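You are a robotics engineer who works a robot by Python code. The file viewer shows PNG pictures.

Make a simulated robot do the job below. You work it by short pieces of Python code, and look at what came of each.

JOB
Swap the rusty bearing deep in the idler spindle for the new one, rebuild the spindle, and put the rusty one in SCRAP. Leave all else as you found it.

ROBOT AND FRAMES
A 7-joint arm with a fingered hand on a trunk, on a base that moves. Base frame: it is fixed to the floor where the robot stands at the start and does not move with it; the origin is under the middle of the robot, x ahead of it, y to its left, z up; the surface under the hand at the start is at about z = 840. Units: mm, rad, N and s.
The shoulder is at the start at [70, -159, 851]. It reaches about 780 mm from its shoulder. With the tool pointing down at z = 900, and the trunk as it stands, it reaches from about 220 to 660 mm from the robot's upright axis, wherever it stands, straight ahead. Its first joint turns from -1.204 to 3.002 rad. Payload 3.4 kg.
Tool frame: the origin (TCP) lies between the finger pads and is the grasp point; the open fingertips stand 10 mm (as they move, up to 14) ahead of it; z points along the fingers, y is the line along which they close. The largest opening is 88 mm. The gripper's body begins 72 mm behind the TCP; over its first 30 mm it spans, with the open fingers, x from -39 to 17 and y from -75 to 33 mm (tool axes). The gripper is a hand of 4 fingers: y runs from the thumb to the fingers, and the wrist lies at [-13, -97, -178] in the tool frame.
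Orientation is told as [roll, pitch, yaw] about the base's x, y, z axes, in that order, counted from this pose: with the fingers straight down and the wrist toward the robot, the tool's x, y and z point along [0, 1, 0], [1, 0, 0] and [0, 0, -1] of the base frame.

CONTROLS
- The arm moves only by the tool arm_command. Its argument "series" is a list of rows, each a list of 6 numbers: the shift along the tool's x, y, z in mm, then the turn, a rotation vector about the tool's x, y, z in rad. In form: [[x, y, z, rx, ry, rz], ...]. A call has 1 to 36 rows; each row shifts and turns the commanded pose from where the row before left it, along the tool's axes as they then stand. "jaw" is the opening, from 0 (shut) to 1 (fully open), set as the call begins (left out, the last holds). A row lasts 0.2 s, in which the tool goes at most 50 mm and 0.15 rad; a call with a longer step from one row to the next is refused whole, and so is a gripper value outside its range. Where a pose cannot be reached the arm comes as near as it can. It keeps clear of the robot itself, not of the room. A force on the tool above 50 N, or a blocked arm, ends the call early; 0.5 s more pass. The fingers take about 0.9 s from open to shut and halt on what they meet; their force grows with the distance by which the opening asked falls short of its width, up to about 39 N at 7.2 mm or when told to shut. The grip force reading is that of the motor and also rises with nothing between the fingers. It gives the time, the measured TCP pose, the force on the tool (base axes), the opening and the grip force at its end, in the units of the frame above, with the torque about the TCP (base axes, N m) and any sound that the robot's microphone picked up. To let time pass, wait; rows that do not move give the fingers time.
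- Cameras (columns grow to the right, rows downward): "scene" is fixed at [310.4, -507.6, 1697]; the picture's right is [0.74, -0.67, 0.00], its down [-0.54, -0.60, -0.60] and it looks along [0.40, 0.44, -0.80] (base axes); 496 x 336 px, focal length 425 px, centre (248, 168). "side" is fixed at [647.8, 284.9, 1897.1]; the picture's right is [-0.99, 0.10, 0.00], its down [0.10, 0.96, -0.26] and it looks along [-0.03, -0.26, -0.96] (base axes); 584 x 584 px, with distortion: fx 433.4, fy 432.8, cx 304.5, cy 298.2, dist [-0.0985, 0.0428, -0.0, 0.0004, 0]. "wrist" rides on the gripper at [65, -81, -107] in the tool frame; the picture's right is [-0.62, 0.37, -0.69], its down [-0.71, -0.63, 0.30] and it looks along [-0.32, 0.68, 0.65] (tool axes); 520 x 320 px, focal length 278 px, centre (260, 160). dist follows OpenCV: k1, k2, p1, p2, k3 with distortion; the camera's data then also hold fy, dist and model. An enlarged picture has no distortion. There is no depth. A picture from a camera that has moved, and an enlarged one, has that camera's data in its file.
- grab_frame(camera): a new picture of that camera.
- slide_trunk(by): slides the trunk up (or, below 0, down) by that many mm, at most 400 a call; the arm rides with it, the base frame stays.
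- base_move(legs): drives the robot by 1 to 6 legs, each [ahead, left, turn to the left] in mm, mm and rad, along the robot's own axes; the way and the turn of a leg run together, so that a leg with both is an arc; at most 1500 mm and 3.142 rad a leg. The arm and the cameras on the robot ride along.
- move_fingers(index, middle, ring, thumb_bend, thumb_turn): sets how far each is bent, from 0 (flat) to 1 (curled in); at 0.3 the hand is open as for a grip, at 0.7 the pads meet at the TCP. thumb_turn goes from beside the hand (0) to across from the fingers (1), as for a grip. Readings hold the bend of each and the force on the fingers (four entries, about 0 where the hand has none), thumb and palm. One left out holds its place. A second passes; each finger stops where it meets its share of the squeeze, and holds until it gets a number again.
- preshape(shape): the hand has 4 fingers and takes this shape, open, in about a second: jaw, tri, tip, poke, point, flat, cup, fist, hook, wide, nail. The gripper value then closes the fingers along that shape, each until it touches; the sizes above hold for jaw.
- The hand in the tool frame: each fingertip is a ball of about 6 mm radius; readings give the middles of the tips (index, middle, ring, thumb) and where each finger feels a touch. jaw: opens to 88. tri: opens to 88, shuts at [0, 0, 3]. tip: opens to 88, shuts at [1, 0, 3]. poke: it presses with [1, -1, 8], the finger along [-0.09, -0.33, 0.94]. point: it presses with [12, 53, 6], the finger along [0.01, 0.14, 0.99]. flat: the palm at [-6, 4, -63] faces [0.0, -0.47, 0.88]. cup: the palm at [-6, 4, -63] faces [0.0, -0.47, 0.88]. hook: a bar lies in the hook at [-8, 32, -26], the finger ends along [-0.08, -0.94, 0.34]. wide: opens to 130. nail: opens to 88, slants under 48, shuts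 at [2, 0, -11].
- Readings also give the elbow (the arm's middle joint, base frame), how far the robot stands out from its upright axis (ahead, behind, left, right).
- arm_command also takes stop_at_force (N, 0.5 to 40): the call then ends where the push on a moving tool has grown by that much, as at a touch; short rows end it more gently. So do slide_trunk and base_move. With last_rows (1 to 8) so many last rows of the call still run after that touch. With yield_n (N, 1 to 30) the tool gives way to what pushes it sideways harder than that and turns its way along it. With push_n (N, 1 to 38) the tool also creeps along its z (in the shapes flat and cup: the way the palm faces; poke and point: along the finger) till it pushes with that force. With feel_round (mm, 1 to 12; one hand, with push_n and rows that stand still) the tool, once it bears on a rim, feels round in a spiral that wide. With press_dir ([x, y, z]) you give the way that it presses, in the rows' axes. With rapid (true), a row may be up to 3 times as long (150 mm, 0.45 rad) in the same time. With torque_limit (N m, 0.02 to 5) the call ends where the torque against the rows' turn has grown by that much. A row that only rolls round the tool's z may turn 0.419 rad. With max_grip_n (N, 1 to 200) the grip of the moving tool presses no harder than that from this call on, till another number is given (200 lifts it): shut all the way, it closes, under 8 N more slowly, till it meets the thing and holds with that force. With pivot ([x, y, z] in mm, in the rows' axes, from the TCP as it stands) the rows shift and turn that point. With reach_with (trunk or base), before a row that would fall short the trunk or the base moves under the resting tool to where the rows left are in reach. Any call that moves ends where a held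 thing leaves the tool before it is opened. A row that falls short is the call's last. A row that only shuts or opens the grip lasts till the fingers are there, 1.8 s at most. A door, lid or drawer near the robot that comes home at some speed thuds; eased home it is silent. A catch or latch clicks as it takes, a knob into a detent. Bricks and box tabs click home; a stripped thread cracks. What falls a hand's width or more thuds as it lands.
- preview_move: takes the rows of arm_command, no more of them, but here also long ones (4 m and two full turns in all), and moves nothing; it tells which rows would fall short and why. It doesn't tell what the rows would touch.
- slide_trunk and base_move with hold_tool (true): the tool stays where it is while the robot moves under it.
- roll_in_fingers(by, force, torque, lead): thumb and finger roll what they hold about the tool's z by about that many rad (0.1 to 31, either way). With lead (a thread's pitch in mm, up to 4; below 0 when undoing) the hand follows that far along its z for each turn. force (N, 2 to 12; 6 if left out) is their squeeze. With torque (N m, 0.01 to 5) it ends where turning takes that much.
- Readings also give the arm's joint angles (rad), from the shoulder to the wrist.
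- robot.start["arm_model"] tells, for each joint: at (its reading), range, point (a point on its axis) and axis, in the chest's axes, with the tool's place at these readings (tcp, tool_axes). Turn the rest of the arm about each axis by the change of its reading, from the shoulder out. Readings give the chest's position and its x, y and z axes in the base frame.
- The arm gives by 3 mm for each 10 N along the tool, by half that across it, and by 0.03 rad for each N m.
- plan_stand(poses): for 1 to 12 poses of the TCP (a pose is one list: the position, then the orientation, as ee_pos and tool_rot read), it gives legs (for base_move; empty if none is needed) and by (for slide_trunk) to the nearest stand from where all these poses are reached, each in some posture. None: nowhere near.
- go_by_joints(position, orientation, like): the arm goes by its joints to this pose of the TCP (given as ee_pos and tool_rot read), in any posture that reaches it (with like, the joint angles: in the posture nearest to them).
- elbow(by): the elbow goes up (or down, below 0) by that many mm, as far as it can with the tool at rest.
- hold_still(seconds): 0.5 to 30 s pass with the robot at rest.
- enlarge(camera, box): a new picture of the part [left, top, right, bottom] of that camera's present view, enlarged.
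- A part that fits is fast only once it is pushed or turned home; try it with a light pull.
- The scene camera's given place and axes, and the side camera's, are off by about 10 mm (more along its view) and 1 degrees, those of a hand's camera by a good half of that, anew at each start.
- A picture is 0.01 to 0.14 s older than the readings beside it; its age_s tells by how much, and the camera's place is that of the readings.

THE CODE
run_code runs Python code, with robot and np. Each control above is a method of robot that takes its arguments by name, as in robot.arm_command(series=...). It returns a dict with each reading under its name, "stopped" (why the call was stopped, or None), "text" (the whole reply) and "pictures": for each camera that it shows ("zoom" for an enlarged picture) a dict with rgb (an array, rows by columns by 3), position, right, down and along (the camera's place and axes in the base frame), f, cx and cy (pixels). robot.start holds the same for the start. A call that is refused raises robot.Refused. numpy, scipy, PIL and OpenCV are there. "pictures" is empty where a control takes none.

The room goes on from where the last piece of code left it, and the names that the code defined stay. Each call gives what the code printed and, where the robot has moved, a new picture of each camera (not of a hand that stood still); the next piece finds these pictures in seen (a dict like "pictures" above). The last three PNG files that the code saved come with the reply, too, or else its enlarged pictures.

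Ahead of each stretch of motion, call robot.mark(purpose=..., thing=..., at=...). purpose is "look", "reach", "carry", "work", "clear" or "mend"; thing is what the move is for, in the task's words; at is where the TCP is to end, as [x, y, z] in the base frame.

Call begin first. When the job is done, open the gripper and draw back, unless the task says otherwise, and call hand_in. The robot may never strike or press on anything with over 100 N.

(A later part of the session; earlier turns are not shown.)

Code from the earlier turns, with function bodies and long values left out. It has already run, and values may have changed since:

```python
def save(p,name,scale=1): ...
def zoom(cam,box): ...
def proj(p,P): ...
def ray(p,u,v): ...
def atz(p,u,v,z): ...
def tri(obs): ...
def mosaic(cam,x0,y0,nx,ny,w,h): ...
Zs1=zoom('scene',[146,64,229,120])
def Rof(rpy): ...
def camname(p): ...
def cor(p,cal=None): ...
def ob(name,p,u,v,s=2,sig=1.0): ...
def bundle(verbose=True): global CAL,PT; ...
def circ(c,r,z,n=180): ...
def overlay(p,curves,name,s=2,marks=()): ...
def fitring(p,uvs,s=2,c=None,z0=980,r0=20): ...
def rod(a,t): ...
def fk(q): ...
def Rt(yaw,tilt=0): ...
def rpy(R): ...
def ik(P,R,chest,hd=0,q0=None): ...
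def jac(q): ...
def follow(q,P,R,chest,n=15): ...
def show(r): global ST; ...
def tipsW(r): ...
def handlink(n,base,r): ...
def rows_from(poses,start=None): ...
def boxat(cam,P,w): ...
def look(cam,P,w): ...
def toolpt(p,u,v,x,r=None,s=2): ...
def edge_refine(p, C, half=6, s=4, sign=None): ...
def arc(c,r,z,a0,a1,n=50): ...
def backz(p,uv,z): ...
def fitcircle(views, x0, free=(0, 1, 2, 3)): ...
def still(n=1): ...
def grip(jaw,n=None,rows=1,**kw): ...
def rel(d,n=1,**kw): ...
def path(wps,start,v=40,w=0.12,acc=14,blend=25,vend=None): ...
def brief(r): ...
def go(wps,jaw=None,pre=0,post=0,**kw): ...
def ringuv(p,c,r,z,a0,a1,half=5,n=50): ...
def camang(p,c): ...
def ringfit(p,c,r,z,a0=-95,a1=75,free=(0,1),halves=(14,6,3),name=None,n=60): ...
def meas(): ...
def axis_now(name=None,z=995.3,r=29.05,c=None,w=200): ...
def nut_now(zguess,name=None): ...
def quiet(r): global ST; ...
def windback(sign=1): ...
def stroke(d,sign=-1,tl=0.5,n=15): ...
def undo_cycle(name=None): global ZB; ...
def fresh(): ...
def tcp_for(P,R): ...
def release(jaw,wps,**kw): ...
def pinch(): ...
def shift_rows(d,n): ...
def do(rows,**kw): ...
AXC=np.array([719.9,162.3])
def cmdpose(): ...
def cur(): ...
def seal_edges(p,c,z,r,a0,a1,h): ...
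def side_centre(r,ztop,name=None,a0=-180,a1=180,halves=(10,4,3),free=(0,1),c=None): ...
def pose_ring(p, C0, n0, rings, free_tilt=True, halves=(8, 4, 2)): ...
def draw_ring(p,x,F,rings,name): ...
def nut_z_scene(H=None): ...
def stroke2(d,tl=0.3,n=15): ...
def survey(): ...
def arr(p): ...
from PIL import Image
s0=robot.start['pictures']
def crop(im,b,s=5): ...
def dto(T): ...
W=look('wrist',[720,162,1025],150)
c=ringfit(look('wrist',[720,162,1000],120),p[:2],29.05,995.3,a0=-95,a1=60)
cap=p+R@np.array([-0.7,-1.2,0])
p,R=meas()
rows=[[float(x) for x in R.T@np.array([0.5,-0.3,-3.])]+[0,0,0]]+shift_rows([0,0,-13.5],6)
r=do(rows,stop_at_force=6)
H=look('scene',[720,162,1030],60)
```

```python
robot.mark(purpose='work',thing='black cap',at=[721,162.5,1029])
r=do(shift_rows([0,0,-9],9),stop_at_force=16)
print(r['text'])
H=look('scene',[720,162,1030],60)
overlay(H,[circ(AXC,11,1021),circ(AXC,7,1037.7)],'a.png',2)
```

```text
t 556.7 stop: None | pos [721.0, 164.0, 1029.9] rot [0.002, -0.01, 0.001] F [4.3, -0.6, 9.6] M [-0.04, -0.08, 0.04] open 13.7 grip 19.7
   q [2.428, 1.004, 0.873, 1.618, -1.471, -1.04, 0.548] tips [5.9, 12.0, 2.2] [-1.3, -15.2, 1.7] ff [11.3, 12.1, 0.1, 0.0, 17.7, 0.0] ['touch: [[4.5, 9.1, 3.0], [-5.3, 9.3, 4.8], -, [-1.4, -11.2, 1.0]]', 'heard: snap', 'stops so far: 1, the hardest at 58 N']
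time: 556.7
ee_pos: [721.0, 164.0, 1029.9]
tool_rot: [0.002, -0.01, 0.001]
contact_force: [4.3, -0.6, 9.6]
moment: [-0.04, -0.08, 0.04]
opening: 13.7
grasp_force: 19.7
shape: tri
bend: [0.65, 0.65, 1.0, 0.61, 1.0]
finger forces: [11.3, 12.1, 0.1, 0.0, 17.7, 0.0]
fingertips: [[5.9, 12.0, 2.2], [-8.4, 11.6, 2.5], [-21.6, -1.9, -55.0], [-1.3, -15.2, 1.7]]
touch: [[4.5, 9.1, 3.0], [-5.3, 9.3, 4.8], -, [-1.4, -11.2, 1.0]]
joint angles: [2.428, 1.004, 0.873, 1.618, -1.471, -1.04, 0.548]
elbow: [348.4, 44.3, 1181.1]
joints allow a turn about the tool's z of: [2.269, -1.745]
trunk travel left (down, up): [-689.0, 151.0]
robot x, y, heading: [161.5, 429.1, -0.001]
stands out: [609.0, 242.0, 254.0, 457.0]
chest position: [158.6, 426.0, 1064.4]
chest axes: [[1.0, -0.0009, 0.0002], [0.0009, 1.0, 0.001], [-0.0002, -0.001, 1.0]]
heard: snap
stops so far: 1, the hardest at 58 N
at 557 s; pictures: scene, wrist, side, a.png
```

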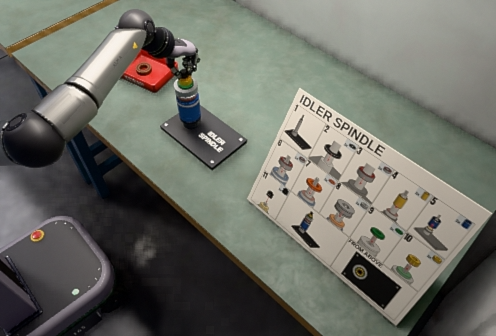

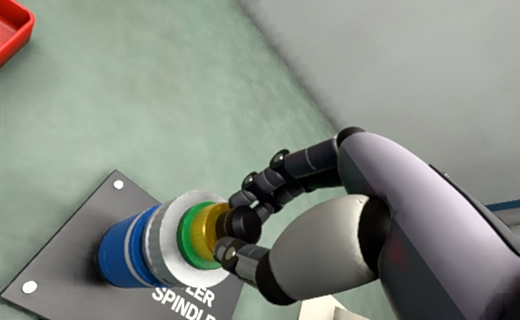

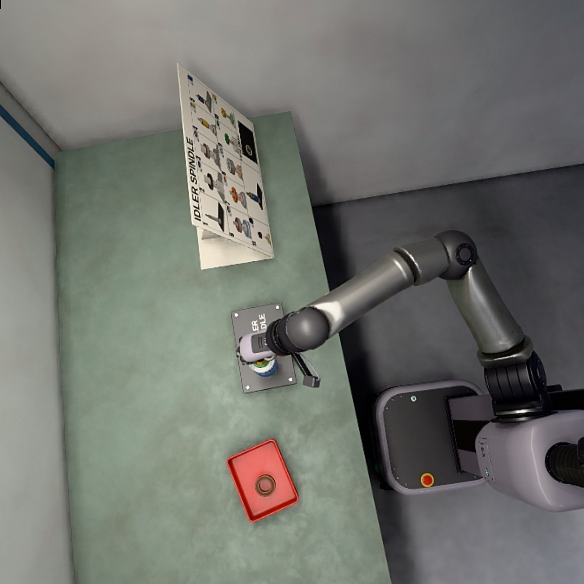

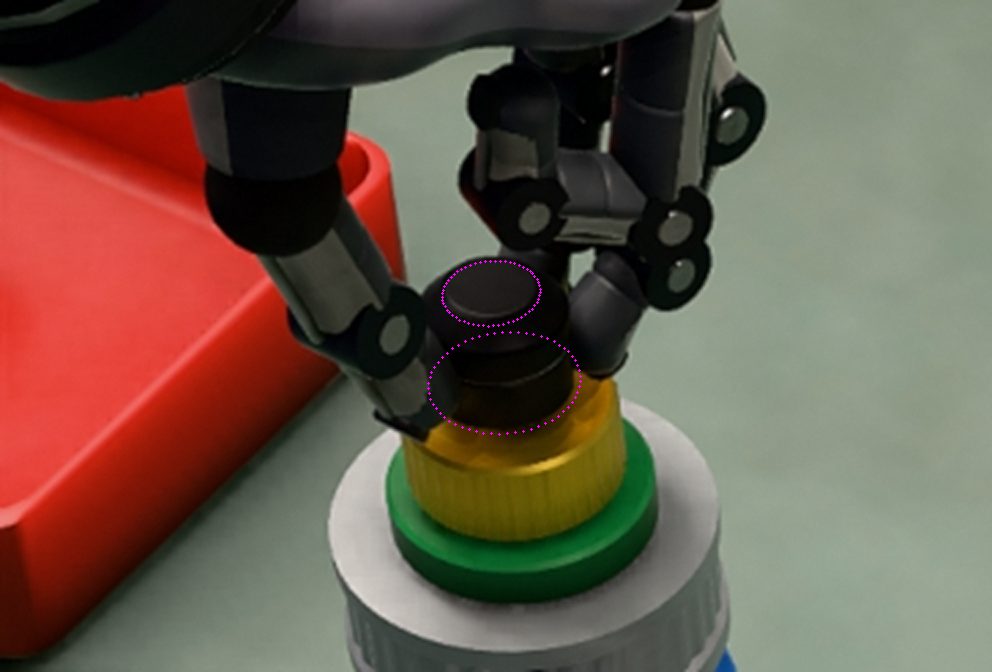

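```python
r=do(shift_rows([0,0,7.5],3)+still(2))
print(r['mean force'],r.get('heard'))
f=r['mean force'][2]
d=float(np.clip((f+2.6)*0.8,0,4.5));print('further',d)
r=do(shift_rows([0,0,d],3)+still(3))
print(r['mean force'],r.get('heard'))
H=look('scene',[720,162,1030],60)
overlay(H,[circ(AXC,11,1021),circ(AXC,7,1037.7)],'a.png',2)
```

```text
t 557.8 stop: None | pos [721.3, 163.9, 1030.3] rot [0.003, -0.002, 0.004] F [2.9, -0.7, 1.9] M [0.0, -0.1, -0.01] open 13.6 grip 20.2
   q [2.431, 1.0, 0.873, 1.614, -1.463, -1.049, 0.545] tips [5.9, 12.0, 2.2] [-1.3, -15.2, 1.7] ff [11.4, 10.8, 0.0, 0.1, 17.5, 0.0] ['mean force: [2.73, -0.82, 0.96]', 'touch: [[5.4, 9.0, 3.2], [-5.9, 8.8, 5.4], -, [-1.0, -11.7, 2.8]]', 'stops so far: 1, the hardest at 58 N']
[2.73, -0.82, 0.96] None
further 2.8480000000000003
t 559.1 stop: None | pos [722.3, 162.4, 1031.2] rot [0.003, 0.0, 0.004] F [1.6, -1.6, -3.9] M [0.03, -0.06, 0.01] open 13.8 grip 19.7
   q [2.435, 0.997, 0.873, 1.613, -1.459, -1.052, 0.543] tips [5.9, 12.0, 2.2] [-1.3, -15.2, 1.7] ff [11.0, 10.1, 0.1, 0.0, 17.1, 0.1] ['mean force: [1.69, -0.04, -2.99]', 'touch: [[5.0, 9.0, 2.7], [-5.7, 9.0, 3.5], -, [-1.3, -10.9, 2.3]]', 'stops so far: 1, the hardest at 58 N']
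[1.69, -0.04, -2.99] None
at 559 s; pictures: scene, wrist, side, a.png
```

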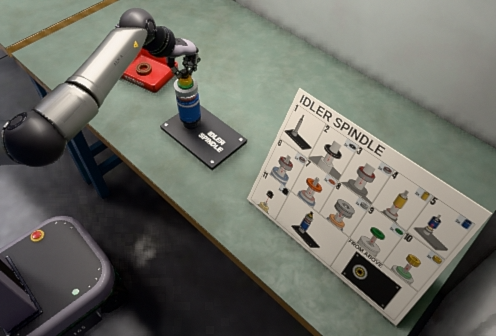

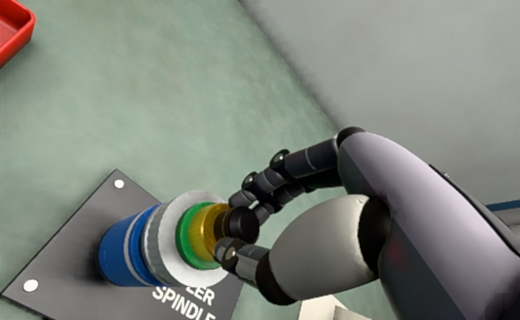

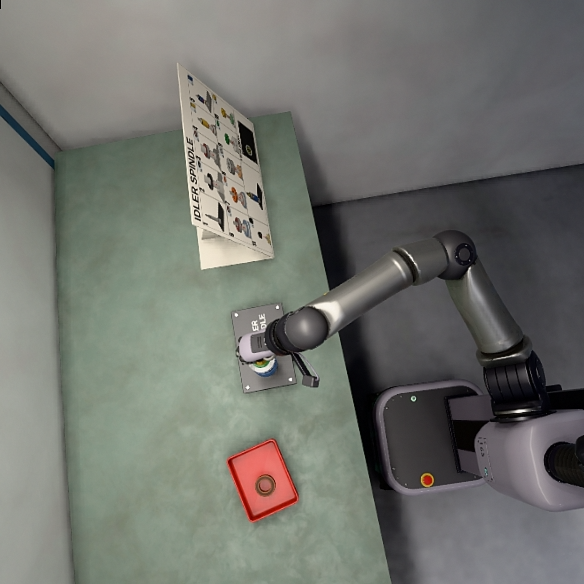

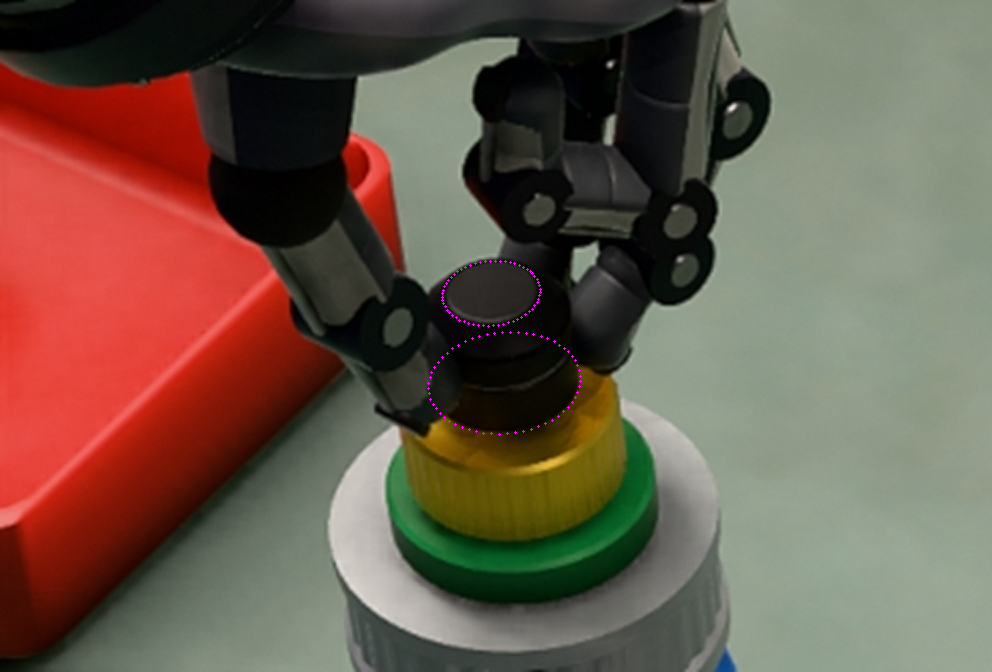

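```python
robot.mark(purpose='clear',thing='black cap',at=[570,130,1110])
p,R=cur()
r=go([(p+[0,0,50],None),([660,150,1105],None),([570,130,1110],None)],jaw=1.0,pre=3,v=40,acc=12,blend=35)
print(r['text'])
Z=zoom('scene',[146,64,229,120])
Image.fromarray(np.vstack([arr(Zs1),arr(Z)])).resize((744,1008),Image.BICUBIC).save('a.png')
g=robot.grab_frame(camera='scene')['pictures']['scene'];g2=robot.grab_frame(camera='side')['pictures']['side']
Image.fromarray(np.vstack([arr(s0['scene']),arr(g)])).resize((744,1008),Image.BICUBIC).save('b.png')
Image.fromarray(np.hstack([arr(s0['side']),arr(g2)])).save('c.png')
```

```text
t 567.3 stop: None | pos [567.6, 129.7, 1111.4] rot [0.003, 0.0, 0.004] F [0.3, 0.4, 0.2] M [0.0, 0.0, -0.04] open 82.6 grip 0.0
   q [2.683, 1.429, 1.168, 1.977, -1.487, -1.599, 0.536] tips [6.7, 48.7, 2.5] [-0.2, -50.7, 0.4] ff [0.0, 0.0, 0.1, 0.1, 0.0, 0.0] ['stops so far: 1, the hardest at 58 N']
time: 567.3
ee_pos: [567.6, 129.7, 1111.4]
tool_rot: [0.003, 0.0, 0.004]
contact_force: [0.3, 0.4, 0.2]
moment: [0.0, 0.0, -0.04]
opening: 82.6
grasp_force: 0.0
shape: tri
bend: [0.3, 0.3, 0.95, 0.34, 0.97]
finger forces: [0.0, 0.0, 0.1, 0.1, 0.0, 0.0]
fingertips: [[6.7, 48.7, 2.5], [-7.6, 50.1, 3.3], [-21.1, -5.0, -47.3], [-0.2, -50.7, 0.4]]
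joint angles: [2.683, 1.429, 1.168, 1.977, -1.487, -1.599, 0.536]
elbow: [265.8, -6.8, 1119.3]
joints allow a turn about the tool's z of: [2.967, -1.92]
trunk travel left (down, up): [-689.0, 151.0]
robot x, y, heading: [161.5, 429.1, -0.001]
stands out: [476.0, 242.0, 254.0, 499.0]
chest position: [157.1, 424.6, 1066.9]
chest axes: [[1.0, -0.001, -0.0001], [0.001, 1.0, 0.0017], [0.0001, -0.0017, 1.0]]
stops so far: 1, the hardest at 58 N
at 567 s; pictures: scene, wrist, side, a.png, b.png, c.png
```

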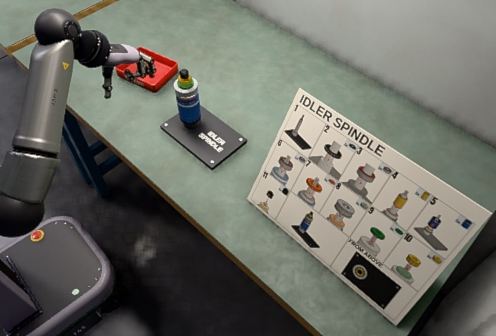

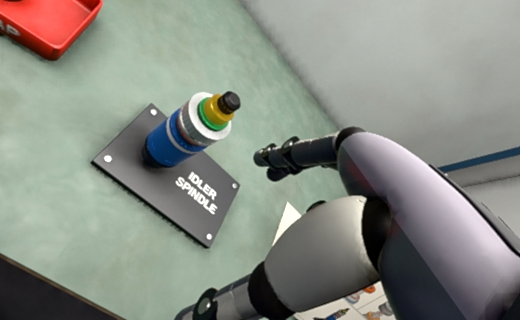

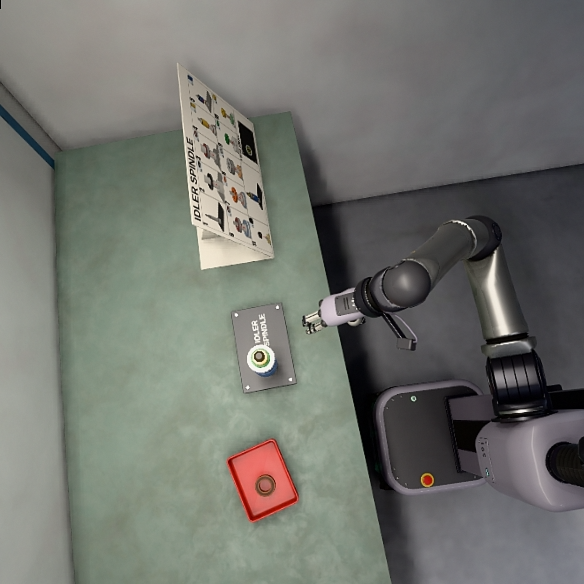

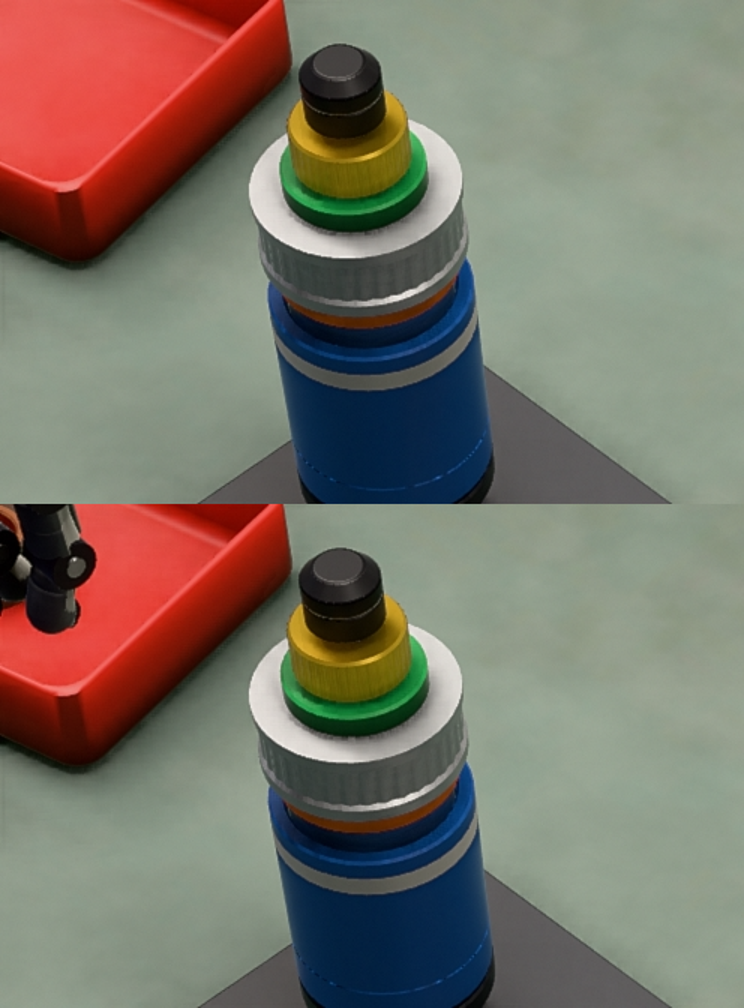

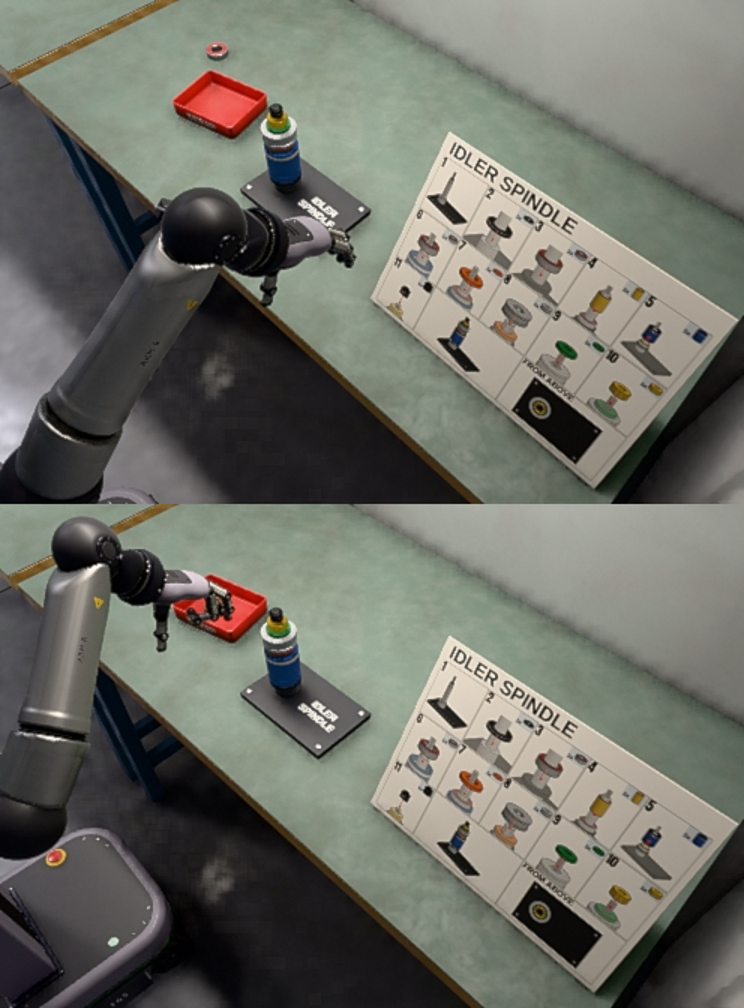

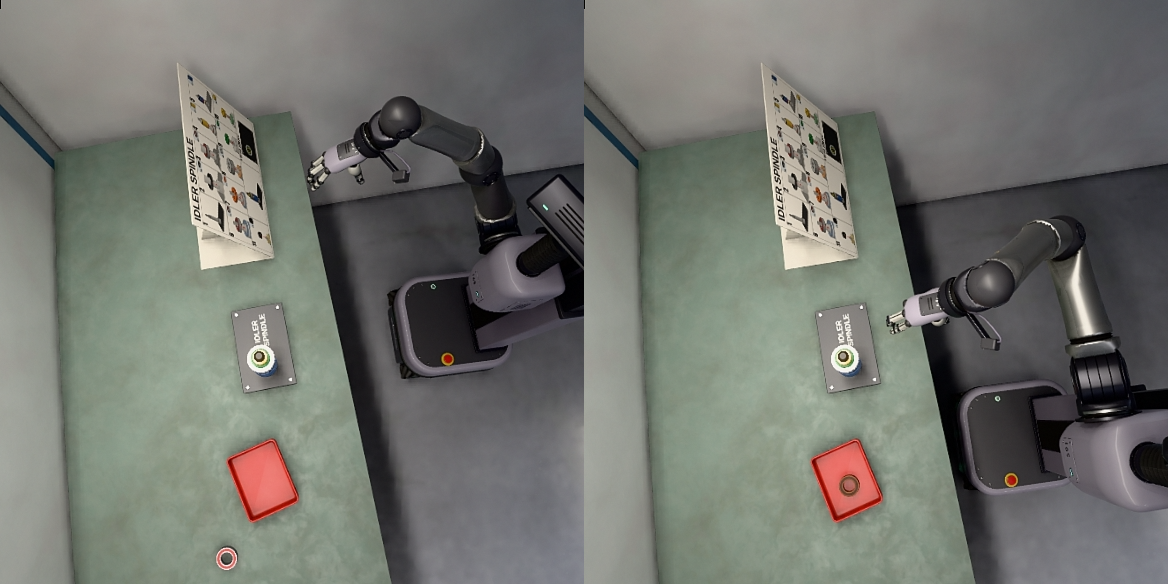

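Request:
hand_in()

```text
Handed in.
```

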